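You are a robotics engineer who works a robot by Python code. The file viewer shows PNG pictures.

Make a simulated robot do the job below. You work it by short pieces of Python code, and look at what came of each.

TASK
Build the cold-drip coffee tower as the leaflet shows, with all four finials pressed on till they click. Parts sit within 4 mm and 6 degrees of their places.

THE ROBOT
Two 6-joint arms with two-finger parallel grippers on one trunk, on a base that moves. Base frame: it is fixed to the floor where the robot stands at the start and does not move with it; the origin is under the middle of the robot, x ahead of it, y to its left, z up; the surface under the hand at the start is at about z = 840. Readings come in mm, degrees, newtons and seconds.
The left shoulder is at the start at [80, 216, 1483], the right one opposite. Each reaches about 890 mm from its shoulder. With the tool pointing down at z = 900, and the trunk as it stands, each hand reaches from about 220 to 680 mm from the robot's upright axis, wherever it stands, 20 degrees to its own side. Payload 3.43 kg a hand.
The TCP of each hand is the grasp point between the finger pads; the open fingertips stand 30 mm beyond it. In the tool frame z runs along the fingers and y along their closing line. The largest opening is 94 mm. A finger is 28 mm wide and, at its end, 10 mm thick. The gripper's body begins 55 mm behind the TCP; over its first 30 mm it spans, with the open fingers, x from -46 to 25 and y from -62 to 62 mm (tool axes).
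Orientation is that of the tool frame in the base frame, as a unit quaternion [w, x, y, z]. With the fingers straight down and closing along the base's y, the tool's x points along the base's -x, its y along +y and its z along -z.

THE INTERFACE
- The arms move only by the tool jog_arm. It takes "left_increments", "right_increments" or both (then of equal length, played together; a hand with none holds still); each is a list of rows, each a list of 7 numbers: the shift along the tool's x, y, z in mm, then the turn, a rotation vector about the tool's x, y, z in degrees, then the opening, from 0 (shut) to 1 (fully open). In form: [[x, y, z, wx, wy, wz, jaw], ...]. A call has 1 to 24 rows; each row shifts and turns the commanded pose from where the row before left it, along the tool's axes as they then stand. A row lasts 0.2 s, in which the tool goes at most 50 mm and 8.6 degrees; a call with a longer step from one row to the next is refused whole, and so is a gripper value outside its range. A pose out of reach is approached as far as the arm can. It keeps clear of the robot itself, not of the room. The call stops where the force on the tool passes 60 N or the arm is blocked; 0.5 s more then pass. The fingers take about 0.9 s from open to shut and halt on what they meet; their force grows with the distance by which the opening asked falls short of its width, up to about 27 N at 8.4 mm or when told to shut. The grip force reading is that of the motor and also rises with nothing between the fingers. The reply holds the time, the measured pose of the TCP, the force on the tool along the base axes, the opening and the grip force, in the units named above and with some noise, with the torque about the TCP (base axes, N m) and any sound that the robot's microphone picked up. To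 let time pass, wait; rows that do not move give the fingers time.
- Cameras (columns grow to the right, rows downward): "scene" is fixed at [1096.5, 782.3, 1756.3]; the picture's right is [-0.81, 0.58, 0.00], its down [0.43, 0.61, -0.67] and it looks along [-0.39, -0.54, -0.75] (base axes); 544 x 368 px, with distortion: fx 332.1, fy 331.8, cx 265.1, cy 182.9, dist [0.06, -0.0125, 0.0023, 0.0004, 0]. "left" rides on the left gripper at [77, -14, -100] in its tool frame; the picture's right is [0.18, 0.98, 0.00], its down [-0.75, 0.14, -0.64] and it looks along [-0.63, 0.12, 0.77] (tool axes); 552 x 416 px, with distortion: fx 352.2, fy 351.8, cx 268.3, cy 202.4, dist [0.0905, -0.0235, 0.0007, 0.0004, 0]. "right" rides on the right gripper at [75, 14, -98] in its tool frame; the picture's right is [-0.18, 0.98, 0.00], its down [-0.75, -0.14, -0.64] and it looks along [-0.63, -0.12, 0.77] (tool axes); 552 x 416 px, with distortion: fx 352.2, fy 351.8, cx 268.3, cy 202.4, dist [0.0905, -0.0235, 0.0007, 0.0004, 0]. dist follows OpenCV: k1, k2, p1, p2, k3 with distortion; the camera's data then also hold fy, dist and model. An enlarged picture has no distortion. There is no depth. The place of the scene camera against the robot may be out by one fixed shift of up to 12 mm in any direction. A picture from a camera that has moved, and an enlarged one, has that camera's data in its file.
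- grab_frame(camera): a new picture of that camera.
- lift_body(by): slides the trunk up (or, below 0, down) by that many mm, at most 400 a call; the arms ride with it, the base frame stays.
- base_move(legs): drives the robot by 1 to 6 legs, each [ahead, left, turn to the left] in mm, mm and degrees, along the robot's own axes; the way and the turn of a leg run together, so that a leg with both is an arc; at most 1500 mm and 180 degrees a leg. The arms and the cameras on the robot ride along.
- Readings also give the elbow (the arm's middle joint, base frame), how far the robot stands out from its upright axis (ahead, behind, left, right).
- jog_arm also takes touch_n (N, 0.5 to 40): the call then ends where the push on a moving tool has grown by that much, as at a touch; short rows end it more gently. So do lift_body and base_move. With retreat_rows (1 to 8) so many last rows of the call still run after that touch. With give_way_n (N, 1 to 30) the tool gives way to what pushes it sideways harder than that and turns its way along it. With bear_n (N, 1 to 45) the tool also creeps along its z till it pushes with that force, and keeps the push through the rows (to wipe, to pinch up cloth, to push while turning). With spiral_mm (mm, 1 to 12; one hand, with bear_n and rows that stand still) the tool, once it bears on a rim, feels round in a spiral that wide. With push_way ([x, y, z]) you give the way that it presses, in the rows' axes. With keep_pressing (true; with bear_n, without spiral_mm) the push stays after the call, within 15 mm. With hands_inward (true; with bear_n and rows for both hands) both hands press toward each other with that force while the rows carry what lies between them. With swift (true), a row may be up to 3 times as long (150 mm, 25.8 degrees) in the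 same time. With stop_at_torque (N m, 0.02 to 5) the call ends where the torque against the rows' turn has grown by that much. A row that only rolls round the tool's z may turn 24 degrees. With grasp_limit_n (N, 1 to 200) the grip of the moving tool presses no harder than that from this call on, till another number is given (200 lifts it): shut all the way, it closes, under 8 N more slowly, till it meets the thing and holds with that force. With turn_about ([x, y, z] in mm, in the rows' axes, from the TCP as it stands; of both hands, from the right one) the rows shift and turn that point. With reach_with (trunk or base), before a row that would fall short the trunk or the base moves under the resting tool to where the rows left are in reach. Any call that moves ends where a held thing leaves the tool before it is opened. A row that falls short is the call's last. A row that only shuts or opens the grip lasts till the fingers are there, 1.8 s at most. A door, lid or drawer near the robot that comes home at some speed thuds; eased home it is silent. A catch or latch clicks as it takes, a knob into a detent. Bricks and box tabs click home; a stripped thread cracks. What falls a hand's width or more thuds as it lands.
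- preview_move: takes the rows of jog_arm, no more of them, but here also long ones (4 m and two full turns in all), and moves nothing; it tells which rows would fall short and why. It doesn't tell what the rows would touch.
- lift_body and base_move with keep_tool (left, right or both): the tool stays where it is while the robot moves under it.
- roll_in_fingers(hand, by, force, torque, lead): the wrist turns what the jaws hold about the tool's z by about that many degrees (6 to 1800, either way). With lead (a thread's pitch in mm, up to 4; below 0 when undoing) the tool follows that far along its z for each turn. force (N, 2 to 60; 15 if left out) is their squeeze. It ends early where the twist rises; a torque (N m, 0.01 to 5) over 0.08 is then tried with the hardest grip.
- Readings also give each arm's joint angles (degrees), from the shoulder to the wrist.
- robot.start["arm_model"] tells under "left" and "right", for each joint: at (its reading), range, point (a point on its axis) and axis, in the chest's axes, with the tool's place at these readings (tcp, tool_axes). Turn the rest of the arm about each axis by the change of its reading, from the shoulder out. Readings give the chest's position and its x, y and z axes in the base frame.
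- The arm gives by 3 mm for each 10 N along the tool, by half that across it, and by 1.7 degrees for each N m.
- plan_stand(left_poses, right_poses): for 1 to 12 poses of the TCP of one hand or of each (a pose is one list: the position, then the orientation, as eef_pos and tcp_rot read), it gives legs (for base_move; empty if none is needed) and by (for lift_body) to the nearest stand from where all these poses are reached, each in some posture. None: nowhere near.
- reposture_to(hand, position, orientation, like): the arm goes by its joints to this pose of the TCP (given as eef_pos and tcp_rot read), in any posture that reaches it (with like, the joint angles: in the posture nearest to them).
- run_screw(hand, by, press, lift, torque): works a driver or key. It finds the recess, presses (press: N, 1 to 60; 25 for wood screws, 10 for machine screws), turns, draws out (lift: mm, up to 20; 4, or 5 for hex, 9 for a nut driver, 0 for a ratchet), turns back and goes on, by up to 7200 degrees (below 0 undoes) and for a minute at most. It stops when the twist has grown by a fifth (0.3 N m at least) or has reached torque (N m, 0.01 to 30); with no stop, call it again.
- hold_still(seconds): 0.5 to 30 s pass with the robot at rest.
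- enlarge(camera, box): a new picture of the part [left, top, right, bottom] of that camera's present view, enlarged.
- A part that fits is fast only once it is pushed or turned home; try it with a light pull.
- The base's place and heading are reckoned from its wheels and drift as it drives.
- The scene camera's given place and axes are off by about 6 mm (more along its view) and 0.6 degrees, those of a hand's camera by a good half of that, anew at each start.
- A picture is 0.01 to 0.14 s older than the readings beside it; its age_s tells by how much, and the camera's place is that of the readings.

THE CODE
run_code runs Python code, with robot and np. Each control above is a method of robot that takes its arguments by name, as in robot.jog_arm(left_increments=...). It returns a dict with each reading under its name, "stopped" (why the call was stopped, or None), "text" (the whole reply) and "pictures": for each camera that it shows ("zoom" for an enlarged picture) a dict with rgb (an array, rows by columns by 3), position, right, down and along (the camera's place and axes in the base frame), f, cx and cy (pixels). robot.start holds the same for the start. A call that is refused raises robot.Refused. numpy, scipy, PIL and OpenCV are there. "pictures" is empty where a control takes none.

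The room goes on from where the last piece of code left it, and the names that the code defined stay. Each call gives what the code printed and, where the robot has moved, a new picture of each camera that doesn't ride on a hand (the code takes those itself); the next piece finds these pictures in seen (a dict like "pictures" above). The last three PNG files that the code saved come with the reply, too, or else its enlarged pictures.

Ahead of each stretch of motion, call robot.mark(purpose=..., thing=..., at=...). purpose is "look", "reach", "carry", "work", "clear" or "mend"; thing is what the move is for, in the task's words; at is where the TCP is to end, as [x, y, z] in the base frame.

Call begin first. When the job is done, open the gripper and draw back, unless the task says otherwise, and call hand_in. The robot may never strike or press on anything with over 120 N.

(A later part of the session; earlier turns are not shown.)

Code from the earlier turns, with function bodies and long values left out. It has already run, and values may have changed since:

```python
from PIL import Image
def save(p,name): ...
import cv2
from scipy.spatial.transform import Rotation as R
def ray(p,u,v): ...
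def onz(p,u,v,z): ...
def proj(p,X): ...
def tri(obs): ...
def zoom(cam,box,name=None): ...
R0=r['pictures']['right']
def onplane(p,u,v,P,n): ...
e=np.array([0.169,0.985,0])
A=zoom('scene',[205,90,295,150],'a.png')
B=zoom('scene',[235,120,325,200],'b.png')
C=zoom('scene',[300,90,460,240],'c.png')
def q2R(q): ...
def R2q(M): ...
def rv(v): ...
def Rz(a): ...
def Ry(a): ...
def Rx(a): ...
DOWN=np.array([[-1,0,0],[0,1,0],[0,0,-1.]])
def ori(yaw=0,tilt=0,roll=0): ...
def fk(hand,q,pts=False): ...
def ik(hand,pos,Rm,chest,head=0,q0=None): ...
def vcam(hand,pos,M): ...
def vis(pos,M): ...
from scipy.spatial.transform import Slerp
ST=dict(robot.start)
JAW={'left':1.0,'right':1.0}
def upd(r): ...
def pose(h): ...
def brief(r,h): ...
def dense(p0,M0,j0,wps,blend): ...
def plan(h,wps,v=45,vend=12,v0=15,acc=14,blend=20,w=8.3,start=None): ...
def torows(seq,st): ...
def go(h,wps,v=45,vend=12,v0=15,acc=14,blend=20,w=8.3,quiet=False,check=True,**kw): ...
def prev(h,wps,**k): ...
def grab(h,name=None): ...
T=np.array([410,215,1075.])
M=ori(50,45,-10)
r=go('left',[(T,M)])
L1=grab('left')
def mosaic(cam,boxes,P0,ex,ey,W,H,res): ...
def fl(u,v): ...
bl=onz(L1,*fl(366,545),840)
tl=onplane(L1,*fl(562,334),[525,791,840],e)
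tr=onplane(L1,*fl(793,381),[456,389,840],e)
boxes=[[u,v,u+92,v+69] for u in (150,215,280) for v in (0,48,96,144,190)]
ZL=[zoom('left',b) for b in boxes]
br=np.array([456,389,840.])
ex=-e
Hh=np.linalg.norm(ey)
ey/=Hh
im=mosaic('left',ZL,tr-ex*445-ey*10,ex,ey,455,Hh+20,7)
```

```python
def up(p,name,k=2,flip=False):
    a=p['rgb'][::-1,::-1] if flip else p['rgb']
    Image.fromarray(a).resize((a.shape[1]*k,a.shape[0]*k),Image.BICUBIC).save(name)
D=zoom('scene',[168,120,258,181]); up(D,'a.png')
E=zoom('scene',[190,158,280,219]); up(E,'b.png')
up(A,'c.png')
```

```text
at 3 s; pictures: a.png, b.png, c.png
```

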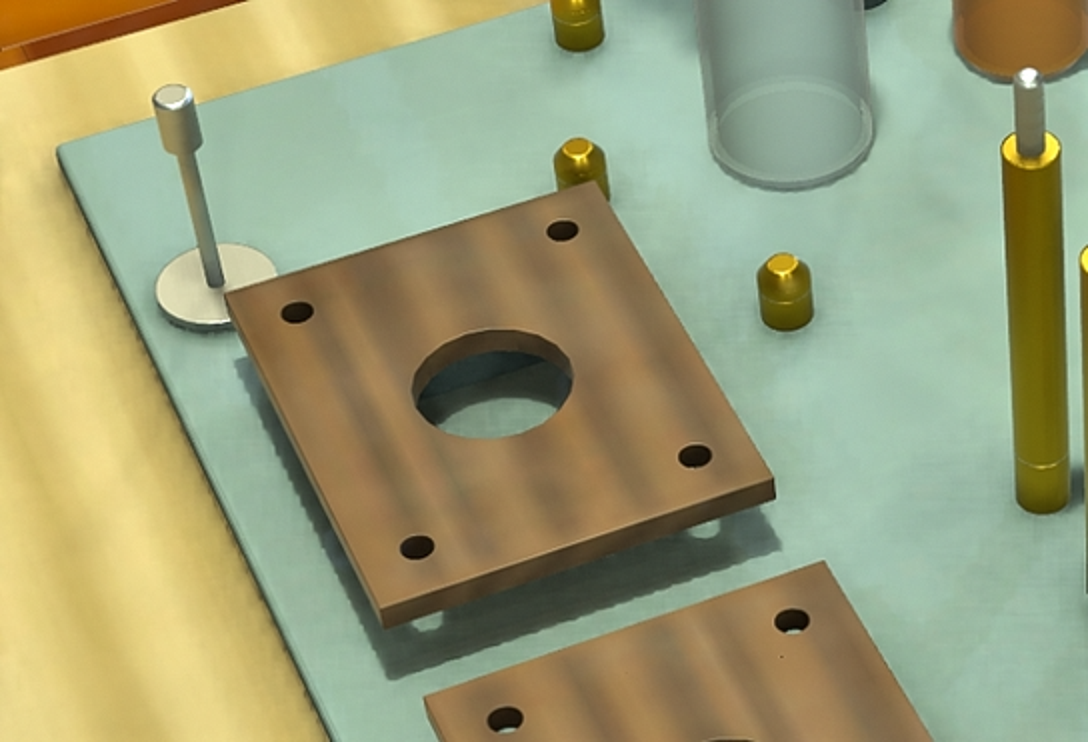

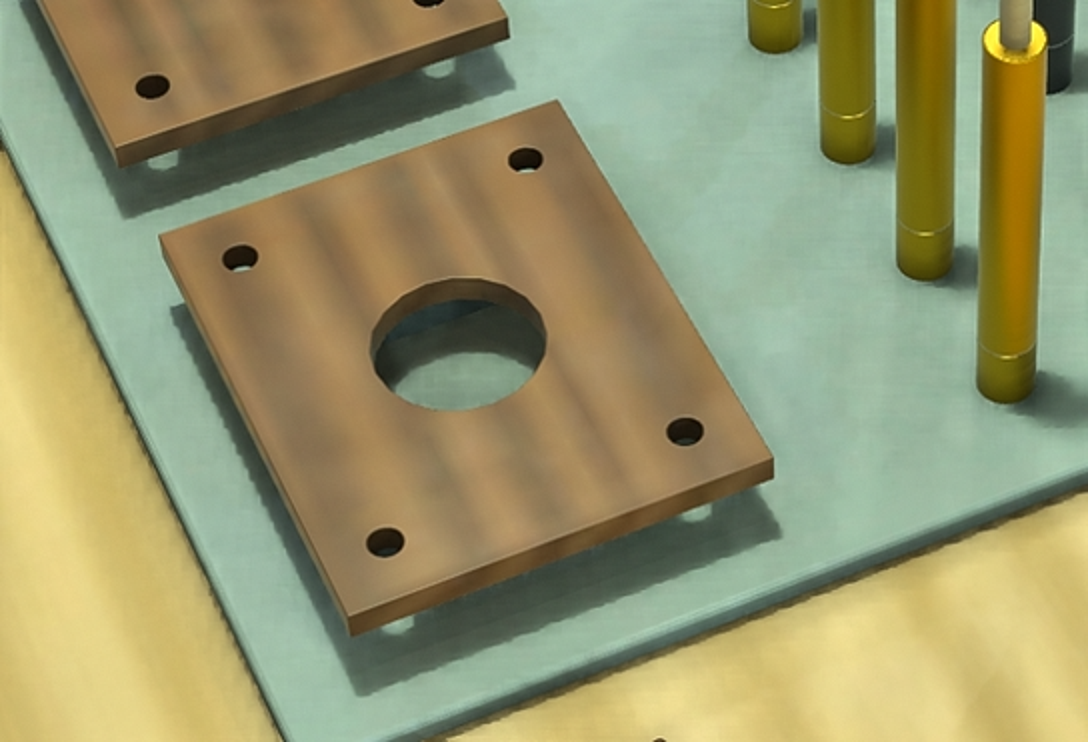

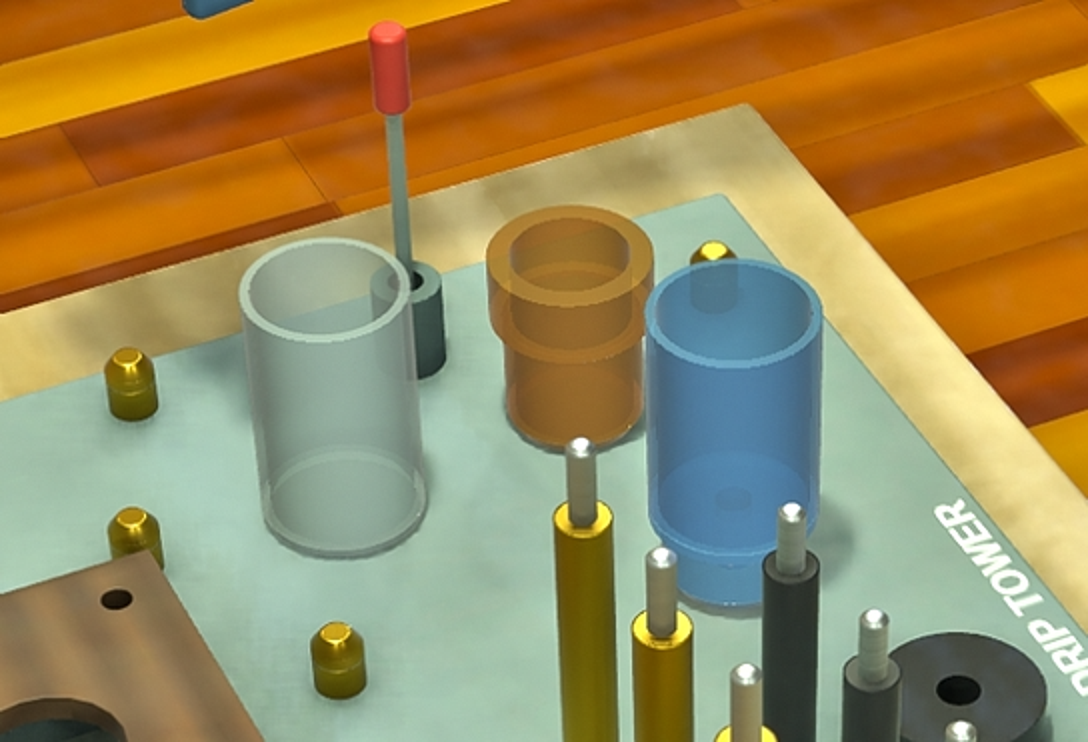

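```python
RA=zoom('right',[320,0,504,138]); up(RA,'a.png')
RB=zoom('right',[270,165,408,269]); up(RB,'b.png')
up(B,'c.png')
```

```text
at 3 s; pictures: a.png, b.png, c.png
```

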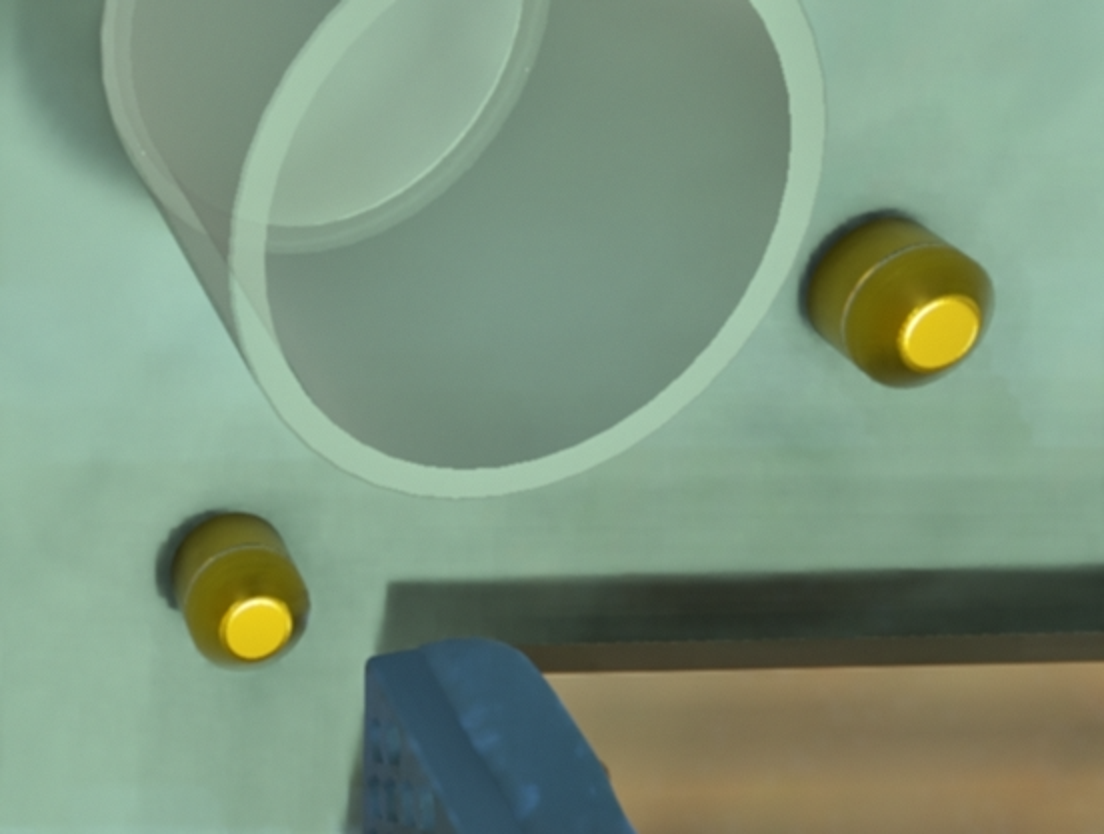

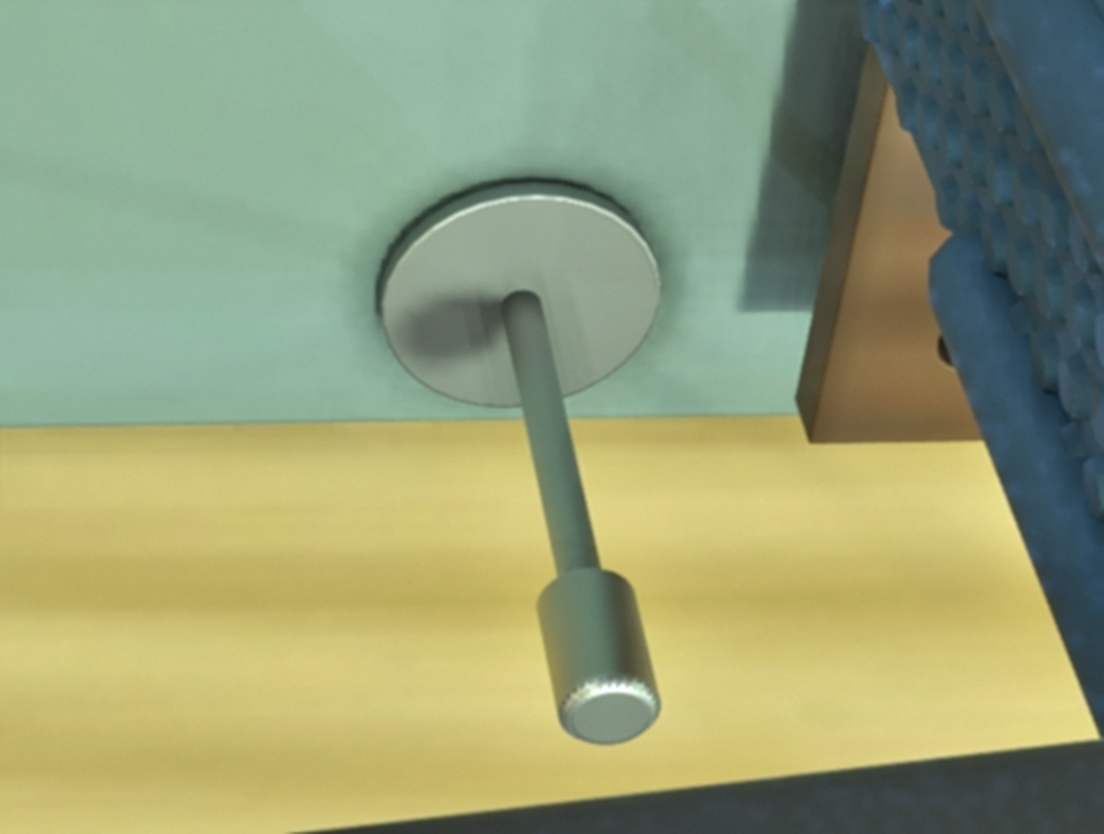

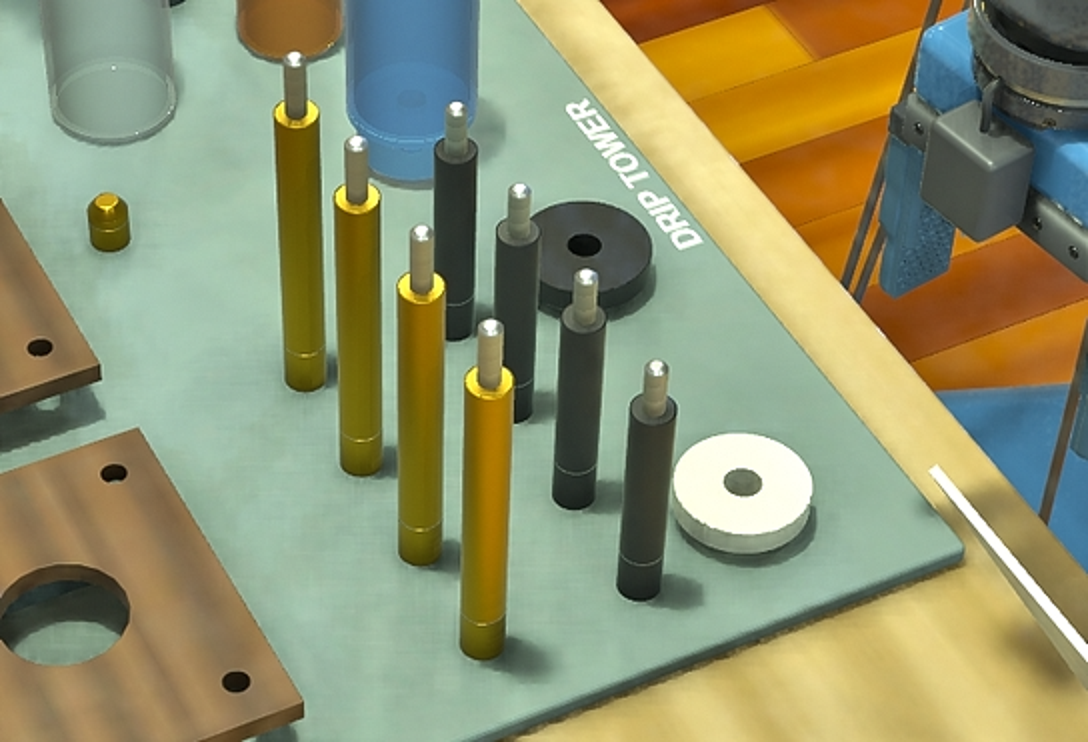

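```python
def h2(u,v): return ((u+.5)/2-.5,(v+.5)/2-.5)
def T2(*o): return tri([(p,)+h2(u,v) for p,u,v in o])
print('fin a',T2((D,579,146),(RA,256,628)))
print('fin b',T2((D,783,262),(RA,940,332)))
print('filter top',T2((D,173,95),(RB,609,716)))
print('filter disc',T2((D,214,283),(RB,521,302)))
print('shelf corner',T2((D,224,292),(RB,809,442)))
print('mat corner',tri([(D,)+h2(57,147),(R0,250,218)]))
print('carafe top',T2((A,325,291),(RA,528,205)))
def height(p,base,uv):
    o,d=ray(p,*h2(*uv)); t=((base[:2]-o[:2])@d[:2])/(d[:2]@d[:2]); X=o+d*t; return X[2], np.linalg.norm(X[:2]-base[:2])
def width(p,X,w): return w/2/p['f']*((X-p['position'])@p['along'])
zm=846
def part(n,p,b,tops,ws):
    X=onz(p,*h2(*b),zm); print(n,X,[round(height(p,X,t)[0]-zm,1) for t in tops],[round(width(p,X+[0,0,hh],w),1) for w,hh in ws]); return X
part('brass',B,(482,642),[(489,381),(491,325),(483,612)],[(45,0),(25,140)])
part('brass',B,(420,550),[(421,287),(421,230)],[(43,0)])
part('brass',B,(361,461),[(357,197),(356,140)],[(42,0)])
part('brass',B,(305,377),[(296,112),(294,57)],[(41,0)])
part('dark',B,(639,585),[(654,408),(657,366)],[(44,0)])
part('dark',B,(574,495),[(584,317),(586,274)],[(42,0)])
part('dark',B,(455,326),[(455,150),(456,106)],[(40,0)])
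part('carafe',A,(344,503),[(325,291)],[(166,0),(173,90),(152,90)])
part('cup',A,(575,408),[(570,255),(571,310)],[(138,0),(168,60),(120,60)])
part('res',A,(732,565),[(734,313),(734,510)],[(150,0),(177,90),(154,90)])
part('needle',A,(411,356),[(407,282),(389,30),(392,105)],[(72,20),(38,110),(18,80)])
part('fin',D,(786,313),[(783,262),(785,287)],[(55,5)])
part('fin',A,(133,404),[(128,355)],[(52,5)])
part('fin',A,(714,297),[(712,248)],[(48,5)])
part('filter',D,(217,292),[(173,95),(182,145)],[(122,2),(42,70)])
print('white',onz(B,*h2(742,483),zm+18),width(B,onz(B,*h2(742,483),zm+18),140),width(B,onz(B,*h2(742,483),zm+18),38))
print('black',onz(B,*h2(584,244),zm+18),width(B,onz(B,*h2(584,244),zm+18),136),width(B,onz(B,*h2(584,244),zm+18),35))
for zz in (875,):
  for p,pts in ((D,[(224,292),(595,181),(774,478),(381,610),(297,312),(562,230),(695,456),(417,547),(493,384)]),(E,[(160,236),(557,99),(773,459),(348,616),(240,257),(525,159),(685,431),(385,542),(459,344)])):
    X=np.array([onz(p,*h2(*uv),zz) for uv in pts]); print(X[:,:2].T); print([round(np.linalg.norm(X[i]-X[(i+1)%4]),1) for i in range(4)],[round(np.linalg.norm(X[4+i]-X[4+(i+1)%4]),1) for i in range(4)])
print(width(D,onz(D,*h2(493,384),875),161),width(E,onz(E,*h2(459,344),875),177),width(E,onz(E,*h2(385,542),875),38))
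```

```text
fin a (array([ 643.9, -207.6,  874.3]), [3.4637799011475616, 3.46377990114769])
fin b (array([ 619. , -117.8,  872.8]), [3.88503497735338, 3.885034977353478])
filter top (array([ 767. , -236.4,  935.3]), [2.1736918440315267, 2.1736918440313806])
filter disc (array([ 768.2, -236. ,  856. ]), [1.9069446553115013, 1.906944655311405])
shelf corner (array([ 777.3, -200.9,  882.3]), [2.3023864998360297, 2.3023864998359604])
mat corner (array([ 778.6, -337.7,  851.1]), [1.8269461702725087, 1.826946170272584])
carafe top (array([ 570.1, -193.5,  943.3]), [3.549778034876846, 3.549778034876791])
brass [619.4 162.9 846. ] [np.float64(142.1), np.float64(169.3), np.float64(17.7)] [np.float64(17.5), np.float64(8.9)]
brass [610.8 109.5 846. ] [np.float64(142.5), np.float64(170.2)] [np.float64(17.2)]
brass [601.8  55.3 846. ] [np.float64(142.6), np.float64(170.3)] [np.float64(17.2)]
brass [592.9   1.4 846. ] [np.float64(143.0), np.float64(169.7)] [np.float64(17.2)]
dark [551.2 175.  846. ] [np.float64(98.8), np.float64(120.5)] [np.float64(17.4)]
dark [542.3 121.2 846. ] [np.float64(99.0), np.float64(121.1)] [np.float64(17.0)]
dark [523.2  12.9 846. ] [np.float64(97.6), np.float64(120.3)] [np.float64(17.1)]
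carafe [ 563.3 -198.8  846. ] [np.float64(91.0)] [np.float64(58.5), np.float64(58.1), np.float64(51.0)]
cup [ 467.1 -195.8  846. ] [np.float64(66.8), np.float64(43.3)] [np.float64(49.9), np.float64(58.8), np.float64(42.0)]
res [471.4 -92.2 846. ] [np.float64(107.0), np.float64(24.4)] [np.float64(52.0), np.float64(58.5), np.float64(50.9)]
needle [ 499.  -255.9  846. ] [np.float64(32.9), np.float64(137.3), np.float64(107.4)] [np.float64(26.1), np.float64(13.1), np.float64(6.3)]
fin [ 614.1 -120.   846. ] [np.float64(22.5), np.float64(11.5)] [np.float64(18.4)]
fin [ 596.  -290.5  846. ] [np.float64(21.8)] [np.float64(18.8)]
fin [ 388.  -220.5  846. ] [np.float64(22.0)] [np.float64(17.8)]
filter [ 764.9 -240.4  846. ] [np.float64(84.0), np.float64(63.6)] [np.float64(41.1), np.float64(13.6)]
white [494.6 168.  864. ] 55.90675395199512 15.174690358398678
black [459.3  19.  864. ] 58.4709892183552 15.047681048841412
[[ 773.6  646.9  673.   800.   758.7  668.4  688.   778.3  723.5]
 [-206.5 -184.7  -28.2  -48.5 -183.9 -169.3  -51.   -65.9 -116.8]]
[np.float64(128.5), np.float64(158.7), np.float64(128.6), np.float64(160.2)] [np.float64(91.5), np.float64(119.9), np.float64(91.5), np.float64(119.6)]
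[[806.6 679.7 706.2 832.5 791.3 701.2 720.8 811.1 756.2]
 [ -8.9  11.1 168.2 146.7  12.3  27.1 145.1 130.3  79.4]]
[np.float64(128.4), np.float64(159.3), np.float64(128.2), np.float64(157.8)] [np.float64(91.3), np.float64(119.6), np.float64(91.5), np.float64(119.6)]
51.40682335282634 51.483418391893586 10.592383030157524
at 3 s; pictures: none, as the robot has not moved
```

```python
Cb=zoom('scene',[315,150,405,230]); up(Cb,'a.png')
qd=R2q(DOWN)
for hand in ('left','right'):
    print(hand, robot.plan_stand(**{hand+'_poses':[[890,370,1010]+qd,[800,250,1010]+qd,[593,0,990]+qd,[620,163,990]+qd]})['text'])
print(robot.plan_stand(left_poses=[[840,306,1360]+qd])['text'])
Lz=zoom('left',[370,0,480,170]); up(Lz,'b.png',flip=True)
for zz in (100,200,250,300):
    print(zz,[onz(C,*uv,zz)[:2] for uv in [(283,235),(258,322),(255,195),(140,180),(270,255),(215,235)]])
```

```text
left legs: [[75.0, 300.0, 0.0], [0.0, 0.0, -60.0]]
by: 0.0
right legs: None
by: None
legs: None
by: None
100 [array([-384.8,   47.7]), array([-115.8,  204.6]), array([-436.1,  -98.8]), array([-214.2, -329.8]), array([-303.1,   75.3]), array([-236.4,  -57.9])]
200 [array([-295.4,   92.1]), array([-42.7, 239.5]), array([-343.5,  -45.6]), array([-135.1, -262.7]), array([-218.6,  118. ]), array([-156. ,   -7.2])]
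250 [array([-250.6,  114.3]), array([ -6.1, 257. ]), array([-297.3,  -19. ]), array([ -95.5, -229.1]), array([-176.4,  139.3]), array([-115.7,   18.2])]
300 [array([-205.9,  136.4]), array([ 30.5, 274.4]), array([-251. ,    7.6]), array([ -55.9, -195.5]), array([-134.1,  160.7]), array([-75.5,  43.5])]
at 3 s; pictures: scene, a.png, b.png
```

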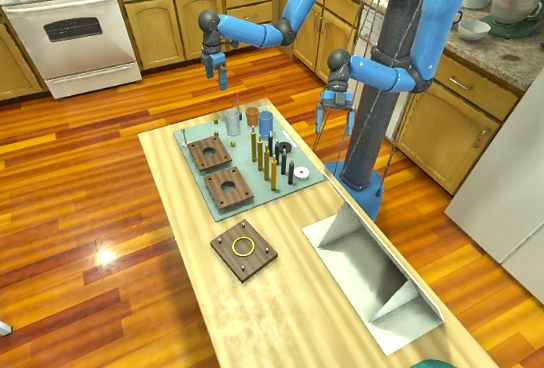

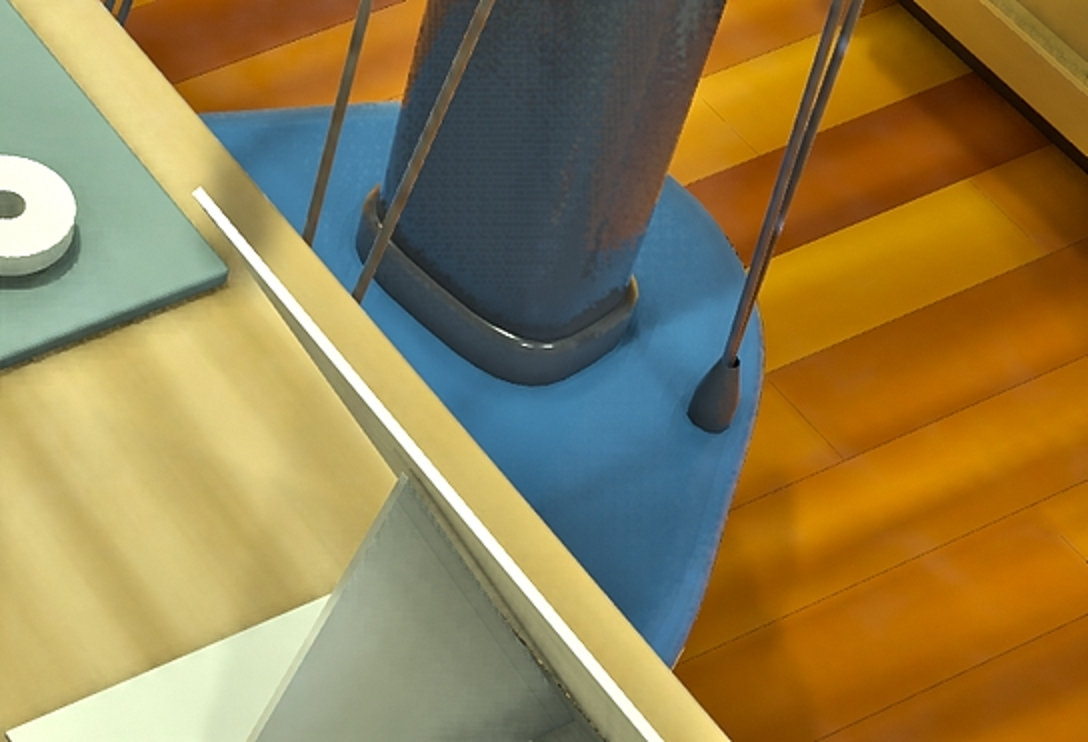

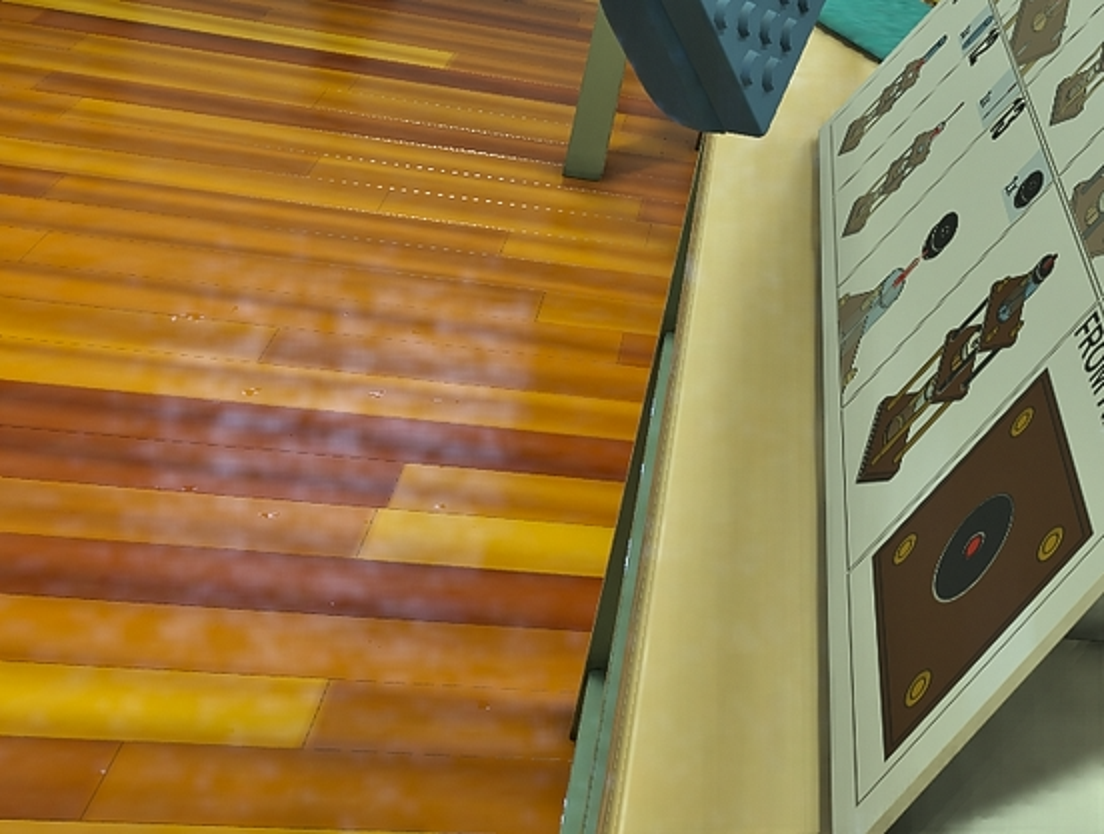

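```python
U=np.array([0.9863,-0.165,0]); V=np.array([0.165,0.9863,0]); TH=-9.5
def uv_(u,v,z): return U*u+V*v+np.array([0,0,z])
def stand(ps,hand='left'):
    o=robot.plan_stand(**{hand+'_poses':ps}); legs=o.get('legs')
    if legs is None: return None
    x=np.array([1.6,-1.1,0.]);h=0
    for a,b,c in legs: x=x+Rz(h)@np.array([a,b,0]);h+=c
    sh=x+Rz(h)@np.array([80,216 if hand=='left' else -216,0])
    return legs,o.get('by'),'u,v',round(x@U),round(x@V),'sh',round(sh@U),round(sh@V)
for v in (0,200):
  for u in (740,780,820,860,900,930,960):
    print(u,v,stand([uv_(u,v,1000).tolist()+qd]), stand([uv_(u,v,1000).tolist()+qd],'right'))
for uv in [(640,800),(700,200)]: print(onz(Lz,*h2(1103-uv[0],833-uv[1]),840)@U)
print(L1['position']@U)
for uv in [(572,740),(700,150)]: print([round(onz(Lz,*h2(1103-uv[0],833-uv[1]),zz)@U) for zz in (0,100,400,800)])
```

```text
740 0 ([[75.0, 0.0, 0.0], [0.0, 0.0, -30.0]], -100.0, 'u,v', 76, 12, 'sh', 226, 186) ([[0.0, 0.0, 30.0]], -100.0, 'u,v', 2, -1, 'sh', 201, -117)
780 0 ([[375.0, -675.0, 0.0]], 0.0, 'u,v', 483, -605, 'sh', 526, -378) ([[75.0, 0.0, 0.0], [0.0, 0.0, 15.0]], -100.0, 'u,v', 76, 12, 'sh', 238, -152)
820 0 ([[450.0, -675.0, 0.0]], 0.0, 'u,v', 557, -592, 'sh', 600, -366) ([[75.0, 0.0, 0.0], [0.0, 0.0, 15.0]], -100.0, 'u,v', 76, 12, 'sh', 238, -152)
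860 0 ([[450.0, -675.0, 0.0]], 0.0, 'u,v', 557, -592, 'sh', 600, -366) ([[75.0, 0.0, 0.0], [0.0, 0.0, 15.0]], -200.0, 'u,v', 76, 12, 'sh', 238, -152)
900 0 ([[450.0, -675.0, 0.0]], 0.0, 'u,v', 557, -592, 'sh', 600, -366) None
930 0 ([[525.0, -675.0, 0.0]], 0.0, 'u,v', 631, -580, 'sh', 674, -354) None
960 0 ([[525.0, -675.0, 0.0]], 0.0, 'u,v', 631, -580, 'sh', 674, -354) None
740 200 ([[75.0, 0.0, 0.0], [0.0, 0.0, -30.0]], 0.0, 'u,v', 76, 12, 'sh', 226, 186) ([[150.0, 225.0, 0.0]], -100.0, 'u,v', 113, 246, 'sh', 227, 46)
780 200 ([[75.0, 0.0, 0.0], [0.0, 0.0, -30.0]], -100.0, 'u,v', 76, 12, 'sh', 226, 186) ([[75.0, 225.0, 0.0], [0.0, 0.0, 30.0]], -100.0, 'u,v', 39, 233, 'sh', 238, 118)
820 200 ([[75.0, 0.0, 0.0], [0.0, 0.0, -30.0]], -100.0, 'u,v', 76, 12, 'sh', 226, 186) ([[75.0, 0.0, 0.0], [0.0, 0.0, 90.0]], -100.0, 'u,v', 76, 12, 'sh', 276, 126)
860 200 ([[75.0, 0.0, 0.0], [0.0, 0.0, -30.0]], -200.0, 'u,v', 76, 12, 'sh', 226, 186) ([[75.0, 225.0, 0.0], [0.0, 0.0, 30.0]], -200.0, 'u,v', 39, 233, 'sh', 238, 118)
900 200 ([[600.0, -675.0, 0.0]], -100.0, 'u,v', 705, -568, 'sh', 748, -341) None
930 200 ([[600.0, -675.0, 0.0]], -100.0, 'u,v', 705, -568, 'sh', 748, -341) None
960 200 ([[1200.0, -600.0, 0.0], [0.0, 0.0, 15.0]], 0.0, 'u,v', 1284, -395, 'sh', 1268, -165) None
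349.84640095122455
342.21760897903783
329.55819
[354, 352, 345, 336]
[371, 367, 356, 341]
at 3 s; pictures: scene
```

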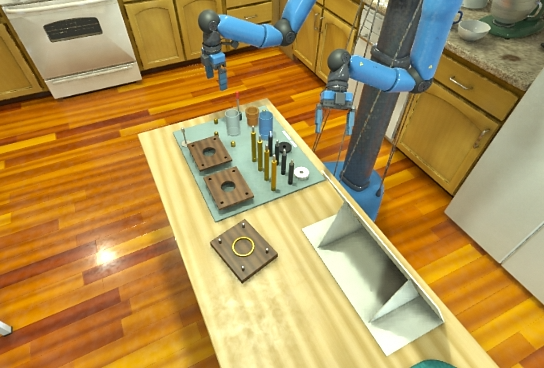

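```python
LC=np.array([[456,389,840],[524,803,840],[661,768,1100],[598,364,1103.]])
LG=np.array([LC[0]+(LC[1]-LC[0])*a+(LC[3]-LC[0])*b for a in np.linspace(0,.5,11) for b in np.linspace(0,1,15)])
def links(P):
    pts=[P[1],P[3],P[4],P[5],P[6]]
    return np.concatenate([np.linspace(pts[i],pts[i+1],15) for i in range(4)])
def chk(name,pos,tilt,stand_,zs,yaw=None):
    x,y,hd=stand_; sh=np.array([x,y,0])+Rz(hd)@np.array([80,216,0])
    yw=np.degrees(np.arctan2(pos[1]-sh[1],pos[0]-sh[0])) if yaw is None else yaw
    s=f'{name:10s} yaw {yw:4.0f} d {np.hypot(*(np.array(pos)-sh)[:2]):4.0f} t{tilt:2d}|'
    for z in zs:
        q,e_,P=ik('left',pos,ori(yw,tilt),[x,y,z],hd); Lk=links(P)
        c=np.linalg.norm(Lk[:,None]-LG[None],axis=2).min()
        s+=(f' J4 {q[3]:3.0f} J6 {q[5]:4.0f} el {min(P[3][2],P[4][2]):4.0f} c{c:3.0f} |' if e_<1 else f' -- {e_:4.0f}                     |')
    print(s)
c0=uv_(106,20,0); STAND=(c0[0],c0[1],-19.5); print(STAND)
zs=(1280,1340,1400,1450,1505); print(zs)
for n,p_,t in [('carafe',(568,-195,940),0),('carafe>',(842,308,950),0),('brass',(622,165,985),0),('brass',(596,3,985),0),
  ('FL',(887,374,1000),0),('FL',(887,374,1000),8),('FR',(895,255,1000),0),('FR',(895,255,1000),8),('NL',(795,368,1000),0),('NL',(795,368,1000),8),
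  ('shelf',(750,28,898),0),('shelf2',(718,-62,898),0),('shelf>',(846,256,1030),0),('cup',(470,-192,920),0),('cup>',(842,308,1100),0),('filter',(768,-236,945),15),('filter',(768,-236,945),25),('filter>',(842,308,1150),15),
  ('white',(497,170,880),0),('dark',(554,177,940),0),('FLd',(887,374,1105),0),('FLd',(887,374,1150),8),('NLd',(795,368,1105),8),('shelf2>',(846,256,1170),0),
  ('fin',(600,-287,880),0),('fin',(600,-287,880),10),('fin',(644,-207,880),10),('FLf',(887,374,1153),0),('FLf',(887,374,1153),10),('NRf',(805,252,1180),10),('res>',(842,308,1240),0),('res>',(842,308,1240),15),
  ('needle',(503,-252,985),30),('needle>',(842,308,1360),20),('needle>',(842,308,1360),30),('needle>',(842,308,1360),45),('lid>',(842,308,1290),0),('lid>',(842,308,1290),15)]:
    chk(n,p_,t,STAND,zs)
```

```text
(np.float64(107.84779999999999), np.float64(2.235999999999997), -19.5)
(1280, 1340, 1400, 1450, 1505)
carafe     yaw  -50 d  488 t 0| --   44                     | --   11                     | J4  85 J6 -108 el 1077 c381 | J4  78 J6 -100 el 1108 c388 | J4  68 J6  -90 el 1146 c401 |
carafe>    yaw   12 d  601 t 0| J4  65 J6 -113 el 1065 c112 | J4  59 J6 -104 el 1102 c107 | J4  49 J6  -94 el 1139 c114 | J4  36 J6  -83 el 1181 c133 | --    9                     |
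brass      yaw   -2 d  367 t 0| --   91                     | --   59                     | --   27                     | J4 110 J6 -115 el 1091 c201 | J4 103 J6 -105 el 1135 c201 |
brass      yaw  -27 d  383 t 0| --   89                     | --   58                     | --   25                     | J4 107 J6 -114 el 1094 c317 | J4 100 J6 -104 el 1136 c324 |
FL         yaw   17 d  661 t 0| J4  39 J6 -104 el 1151 c 94 | J4  31 J6  -95 el 1186 c123 | --    4                     | --   16                     | --   31                     |
FL         yaw   17 d  661 t 8| J4  55 J6 -104 el 1116 c 77 | J4  50 J6  -96 el 1149 c 91 | J4  41 J6  -87 el 1186 c117 | J4  26 J6  -74 el 1232 c154 | --   13                     |
FR         yaw    7 d  644 t 0| J4  49 J6 -110 el 1132 c146 | J4  44 J6 -102 el 1162 c159 | J4  33 J6  -91 el 1203 c184 | --    4                     | --   20                     |
FR         yaw    7 d  644 t 8| J4  62 J6 -108 el 1096 c143 | J4  58 J6 -100 el 1135 c147 | J4  51 J6  -91 el 1168 c160 | J4  40 J6  -82 el 1204 c179 | --    2                     |
NL         yaw   19 d  572 t 0| --   38                     | --    6                     | J4  68 J6 -108 el 1139 c 74 | J4  62 J6 -100 el 1169 c 92 | J4  51 J6  -89 el 1207 c121 |
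NL         yaw   19 d  572 t 8| --   20                     | J4  83 J6 -112 el 1076 c 62 | J4  77 J6 -103 el 1121 c 71 | J4  71 J6  -96 el 1152 c 86 | J4  62 J6  -86 el 1188 c108 |
shelf      yaw  -17 d  517 t 0| --   10                     | J4  80 J6 -108 el 1035 c272 | J4  71 J6  -98 el 1072 c275 | J4  61 J6  -89 el 1107 c277 | J4  46 J6  -77 el 1153 c284 |
shelf2     yaw  -28 d  522 t 0| --    8                     | J4  79 J6 -108 el 1037 c311 | J4  70 J6  -98 el 1074 c318 | J4  60 J6  -88 el 1109 c325 | J4  44 J6  -76 el 1156 c337 |
shelf>     yaw    7 d  596 t 0| --   36                     | --    6                     | J4  63 J6 -108 el 1167 c154 | J4  57 J6 -100 el 1196 c168 | J4  46 J6  -90 el 1234 c192 |
cup        yaw  -60 d  429 t 0| --   48                     | --   15                     | J4  96 J6 -109 el 1054 c376 | J4  89 J6 -101 el 1085 c385 | J4  79 J6  -91 el 1122 c401 |
cup>       yaw   12 d  601 t 0| --   55                     | --   36                     | --    7                     | J4  63 J6 -110 el 1230 c166 | J4  57 J6 -102 el 1260 c191 |
filter     yaw  -39 d  660 t15| J4  62 J6  -95 el 1068 c363 | J4  55 J6  -86 el 1101 c372 | J4  44 J6  -75 el 1142 c388 | J4  25 J6  -61 el 1194 c417 | --   19                     |
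filter     yaw  -39 d  660 t25| J4  73 J6  -89 el 1034 c356 | J4  66 J6  -80 el 1073 c364 | J4  57 J6  -70 el 1111 c373 | J4  45 J6  -60 el 1149 c387 | J4  12 J6  -38 el 1227 c439 |
filter>    yaw   12 d  601 t15| --   52                     | --   28                     | --    2                     | J4  83 J6 -109 el 1200 c162 | J4  80 J6 -102 el 1238 c184 |
white      yaw   -2 d  242 t 0| --   33                     | --    2                     | J4 122 J6 -104 el 1032 c209 | J4 113 J6  -95 el 1066 c209 | J4 102 J6  -85 el 1103 c209 |
dark       yaw   -0 d  299 t 0| --   69                     | --   37                     | --    5                     | J4 115 J6 -107 el 1081 c192 | J4 106 J6  -97 el 1118 c192 |
FLd        yaw   17 d  661 t 0| J4  42 J6 -115 el 1211 c133 | J4  42 J6 -110 el 1238 c155 | J4  38 J6 -102 el 1264 c185 | J4  30 J6  -94 el 1295 c216 | --    4                     |
FLd        yaw   17 d  661 t 8| --   11                     | J4  57 J6 -114 el 1218 c142 | J4  56 J6 -108 el 1248 c167 | J4  54 J6 -102 el 1279 c192 | J4  48 J6  -94 el 1307 c221 |
NLd        yaw   19 d  572 t 8| --   68                     | --   42                     | --   12                     | J4  82 J6 -111 el 1184 c120 | J4  77 J6 -103 el 1226 c146 |
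shelf2>    yaw    7 d  596 t 0| --   55                     | --   60                     | --   45                     | --   21                     | J4  66 J6 -113 el 1284 c231 |
fin        yaw  -54 d  580 t 0| J4  66 J6 -107 el 1023 c393 | J4  57 J6  -97 el 1060 c407 | J4  43 J6  -84 el 1106 c426 | J4  12 J6  -64 el 1179 c468 | --   25                     |
fin        yaw  -54 d  580 t10| J4  77 J6 -101 el 1002 c385 | J4  69 J6  -92 el 1038 c397 | J4  58 J6  -81 el 1079 c411 | J4  45 J6  -70 el 1120 c428 | --    4                     |
fin        yaw  -45 d  548 t10| J4  86 J6 -105 el  982 c357 | J4  79 J6  -95 el 1025 c364 | J4  69 J6  -85 el 1063 c373 | J4  58 J6  -75 el 1100 c384 | J4  40 J6  -62 el 1150 c405 |
FLf        yaw   17 d  661 t 0| --    5                     | J4  42 J6 -114 el 1263 c179 | J4  41 J6 -108 el 1290 c204 | J4  37 J6 -102 el 1313 c230 | J4  28 J6  -92 el 1349 c265 |
FLf        yaw   17 d  661 t10| --   11                     | J4  60 J6 -113 el 1211 c137 | J4  59 J6 -108 el 1240 c162 | J4  57 J6 -102 el 1271 c186 | J4  52 J6  -94 el 1301 c215 |
NRf        yaw    8 d  554 t10| --  102                     | --   78                     | --   52                     | --   28                     | J4  90 J6 -115 el 1229 c208 |
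res>       yaw   12 d  601 t 0| --   42                     | --   50                     | --   56                     | --   48                     | --   25                     |
res>       yaw   12 d  601 t15| --   80                     | --   62                     | --   40                     | --   20                     | J4  85 J6 -114 el 1268 c216 |
needle     yaw  -60 d  497 t30| J4 119 J6 -108 el  951 c372 | J4 114 J6  -98 el  997 c366 | J4 108 J6  -87 el 1049 c367 | J4 102 J6  -79 el 1093 c375 | J4  93 J6  -69 el 1128 c389 |
needle>    yaw   12 d  601 t20| --   60                     | --   82                     | --   68                     | --   53                     | --   34                     |
needle>    yaw   12 d  601 t30| --   69                     | --   58                     | --   43                     | --   27                     | --    7                     |
needle>    yaw   12 d  601 t45| --   31                     | --   18                     | --    2                     | J4 108 J6 -111 el 1231 c187 | J4 109 J6 -104 el 1251 c215 |
lid>       yaw   12 d  601 t 0| --   32                     | --   43                     | --   52                     | --   56                     | --   46                     |
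lid>       yaw   12 d  601 t15| --   67                     | --   77                     | --   59                     | --   40                     | --   17                     |
at 3 s; pictures: none, as the robot has not moved
```

```python
OFF=np.array([4,3,0.])
OBS={} # name:(x,y,r,z0,z1)
def addo(n,x,y,r,h,z0=846): OBS[n]=np.array([x,y,r,z0,z0+h+4.])
for i,(x,y) in enumerate([(619.4,162.9),(610.8,109.5),(601.8,55.3),(592.9,1.4)]): addo(f'b{i}',x+4,y+3,9,170)
for i,(x,y) in enumerate([(551.2,175),(542.3,121.2),(532.8,67),(523.2,12.9)]): addo(f'd{i}',x+4,y+3,9,121)
addo('carafe',567,-195,29,92);addo('cup',471,-192,29,68);addo('res',475,-89,29,107);addo('needle',503,-252,8,138);addo('filter',768,-236,8,85)
addo('f0',618,-117,9,22);addo('f1',644,-207,9,22);addo('f2',600,-287,9,22);addo('f3',392,-217,9,22);addo('white',498,171,28,20);addo('black',463,22,29,20)
addo('s0',760,82,90,33);addo('s1',727,-114,90,33)
def boxpts(x,y,z,n=(4,5,3)):
    return np.array([[a,b,c] for a in np.linspace(*x,n[0]) for b in np.linspace(*y,n[1]) for c in np.linspace(*z,n[2])])
BODY=np.r_[boxpts((-46,25),(-62,62),(-85,-55),(6,9,2)),boxpts((-48,45),(-62,62),(-135,-85),(6,7,2))]
CAMB=boxpts((55,105),(-39,11),(-128,-80),(4,4,3))
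def fingers(j):
    g=j*47
    a=np.r_[boxpts((-10,10),(g,g+10),(10,30),(3,2,3)),boxpts((-14,14),(g,g+18),(-55,8),(3,2,6))]
    return np.r_[a,a*[1,-1,1]]
def dist(pts,rad,skip=()):
    best=(1e9,None)
    for n,o in OBS.items():
        if n in skip: continue
        dr=np.hypot(pts[:,0]-o[0],pts[:,1]-o[1])-o[2]; dz=np.maximum(pts[:,2]-o[4],o[3]-pts[:,2])
        d=(np.where((dr<0)&(dz<0),np.maximum(dr,dz),np.hypot(np.maximum(dr,0),np.maximum(dz,0)))-rad).min()
        if d<best[0]: best=(d,n)
    d=(np.linalg.norm(pts[:,None]-LG[None],axis=2).min(1)-rad).min()
    if d<best[0]: best=(d,'leaflet')
    return best
RAD=np.r_[np.full(15,55),np.linspace(55,45,15),np.full(15,42),np.full(15,45)]
def check(wps,skip=(),held=None,chest=None,head=None,start=None,h='left',**k):
    seq,st=plan(h,wps,start=start,**k)
    chest=ST['chest position'] if chest is None else chest; head=ST['robot x, y, heading'][2] if head is None else head
    q=np.array(ST[h+'_joint angles']); res={}; worst=0; qs=[]
    for i,(p,M,j) in enumerate(seq):
        q,e_,P=ik(h,p,M,chest,head,q); worst=max(worst,e_); qs.append(q)
        items=[('arm',links(P),RAD),('body',BODY@M.T+p,0),('cam',CAMB@M.T+p,0),('fing',fingers(j)@M.T+p,0)]
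        if held is not None: items.append(('held',held[0]@M.T+p,held[1]))
        for n,pts,rad in items:
            d=dist(pts,rad,skip)
            if n not in res or d[0]<res[n][0]: res[n]=(round(float(d[0])),d[1],i)
    qs=np.array(qs); print('rows',len(seq),'ikerr',round(worst,1),res,'J4',qs[:,3].min().round(),qs[:,3].max().round(),'J6min',qs[:,5].min().round(),'qend',q)
BN=np.array([106,-2,0.]); HD=-19.5
Hf=np.array([560,-175,1075.]); Mf=ori(-25,15)
Hc=Rz(-HD)@(Hf-BN); Mc=Rz(-HD)@Mf; print(Hc)
check([(Hc,Mc,0.85)])
prev('left',[(Hc,Mc,0.85)])
check([(Hf+[0,0,.1],Mf,0.85)],chest=BN+[0,0,1483],head=HD,start=(Hf,Mf))
print(BN+Rz(HD)@pose('right')[0], (BN+Rz(HD)@pose('right')[0])@V)
```

```text
[ 485.7  -11.5 1075. ]
rows 11 ikerr 0.0 {'arm': (186, 'b3', 10), 'body': (139, 'b3', 10), 'cam': (184, 'd2', 0), 'fing': (78, 'd3', 10)} J4 107.0 127.0 J6min -107.0 qend [ -32.1   14.4    0.   106.7   -7.  -107.5   23.8]
every row is in reach
rows 1 ikerr 0.0 {'arm': (176, 'res', 0), 'body': (137, 'needle', 0), 'cam': (165, 'needle', 0), 'fing': (68, 'needle', 0)} J4 107.0 107.0 J6min -107.0 qend [ -32.2   14.4    0.   106.6   -7.  -107.4   23.8]
[ 555.2 -455.5 1071.2] -357.6076375430735
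at 3 s; pictures: scene
```

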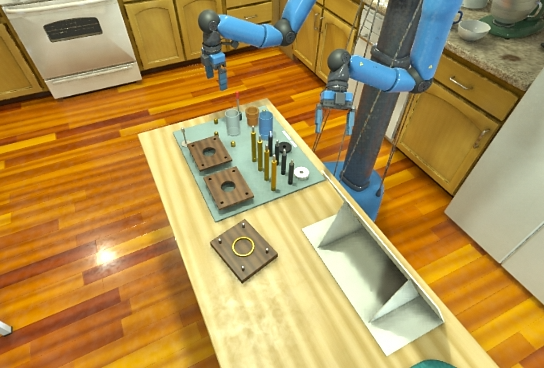

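```python
robot.mark(purpose='reach',thing='carafe',at=Hf.tolist())
r=go('left',[(Hc,Mc,0.85)])
Lpre=grab('left','l2.png')
r=upd(robot.base_move(legs=[[103.6,16.7,-19.4]])); print(r['text'])
L2=grab('left','l3.png'); R2=grab('right','r2.png')
```

```text
left t 6.2 pos [ 486.8  -10.4 1073.6] F [0.7, 0.1, -0.3] T [-0.02, 0.04, 0.04] gap 80.1 gf 0.0 q [-32.1, 14.3, 0.0, 106.5, -6.9, -107.3, 24.0] | stopped: None []
   err [ 1.1  1.1 -1.4] [-0.   0.   0.3] rows 11
time: 8.3
left_eef_pos: [562.9, -174.3, 1073.0]
left_tcp_rot: [0.126, 0.214, 0.968, -0.029]
left_contact_force: [0.3, 0.6, -0.8]
left_torque: [-0.02, -0.01, -0.06]
left_finger_gap: 80.1
left_finger_force: 0.1
left_joint angles: [-32.2, 14.3, 0.0, 106.5, -7.0, -107.4, 24.1]
left_elbow: [332.3, 78.1, 1140.8]
right_eef_pos: [558.3, -455.4, 1069.8]
right_tcp_rot: [-0.001, 0.17, 0.985, 0.001]
right_contact_force: [0.0, 0.2, -0.2]
right_torque: [0.0, 0.03, -0.03]
right_finger_gap: 94.1
right_finger_force: 0.0
right_joint angles: [7.1, 26.6, 0.0, 88.4, 0.0, -115.1, -7.1]
right_elbow: [286.5, -316.6, 1173.6]
trunk travel left (down, up): [-814.0, 26.0]
robot x, y, heading: [105.7, -2.4, -19.6]
stands out: [623.0, 413.0, 344.0, 347.0]
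chest position: [108.8, -1.8, 1481.3]
chest axes: [[0.9425, -0.3341, -0.0016], [0.3341, 0.9425, 0.0005], [0.0014, -0.001, 1.0]]
at 8 s; pictures: scene, l2.png, l3.png, r2.png
```

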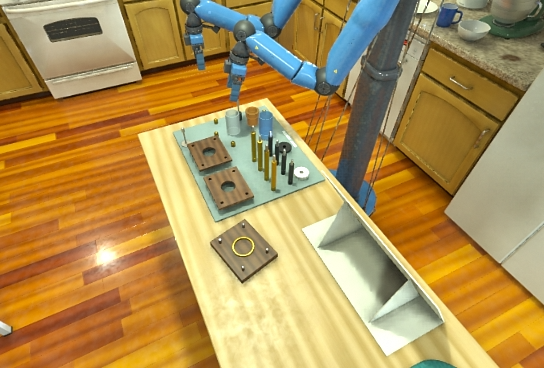

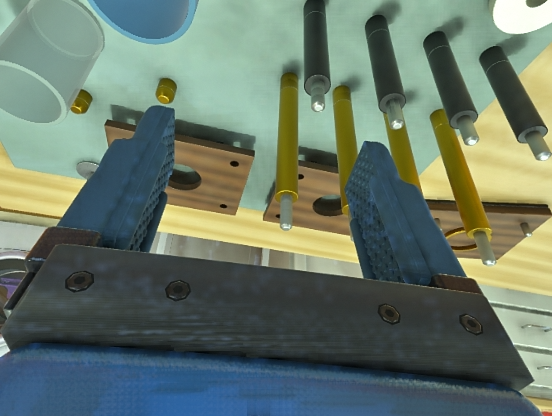

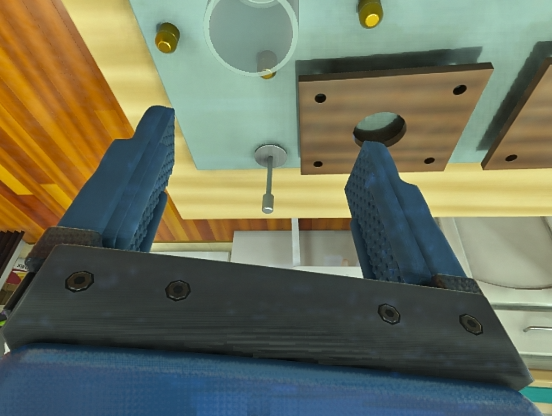

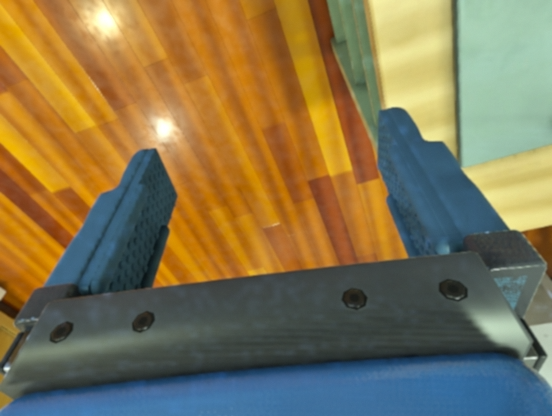

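```python
o=robot.grab_frame(camera='left'); print(o.keys())
ps=[grab('left') for i in range(5)]
np.set_printoptions(precision=2)
for p in ps: print(p['position'],np.round(p['along'],4).tolist())
Ka=zoom('left',[140,0,324,138]); Kb=zoom('left',[290,40,500,198]); Kc=zoom('left',[180,125,318,229])
print(Ka['position'],Ka['f'],Ka['cx'],Ka['cy'],Ka.keys())
up(Ka,'a.png');up(Kb,'b.png');up(Kc,'c.png')
print(seen['scene']['position'])
```

```text
dict_keys(['stopped', 'text', 'taken', 'pictures'])
[ 465.8 -147.3 1150.4] [0.7809, -0.2312, -0.5804]
[ 465.8 -147.3 1150.4] [0.7809, -0.2312, -0.5804]
[ 465.8 -147.3 1150.4] [0.7809, -0.2312, -0.5804]
[ 465.8 -147.3 1150.4] [0.7809, -0.2312, -0.5804]
[ 465.8 -147.3 1150.4] [0.7809, -0.2312, -0.5804]
[ 465.8 -147.3 1150.4] 1067.7 383.8 604.5 dict_keys(['position', 'right', 'down', 'along', 'f', 'cx', 'cy', 'age_s', 'rgb'])
[1096.5  782.2 1756.3]
at 8 s; pictures: a.png, b.png, c.png
```

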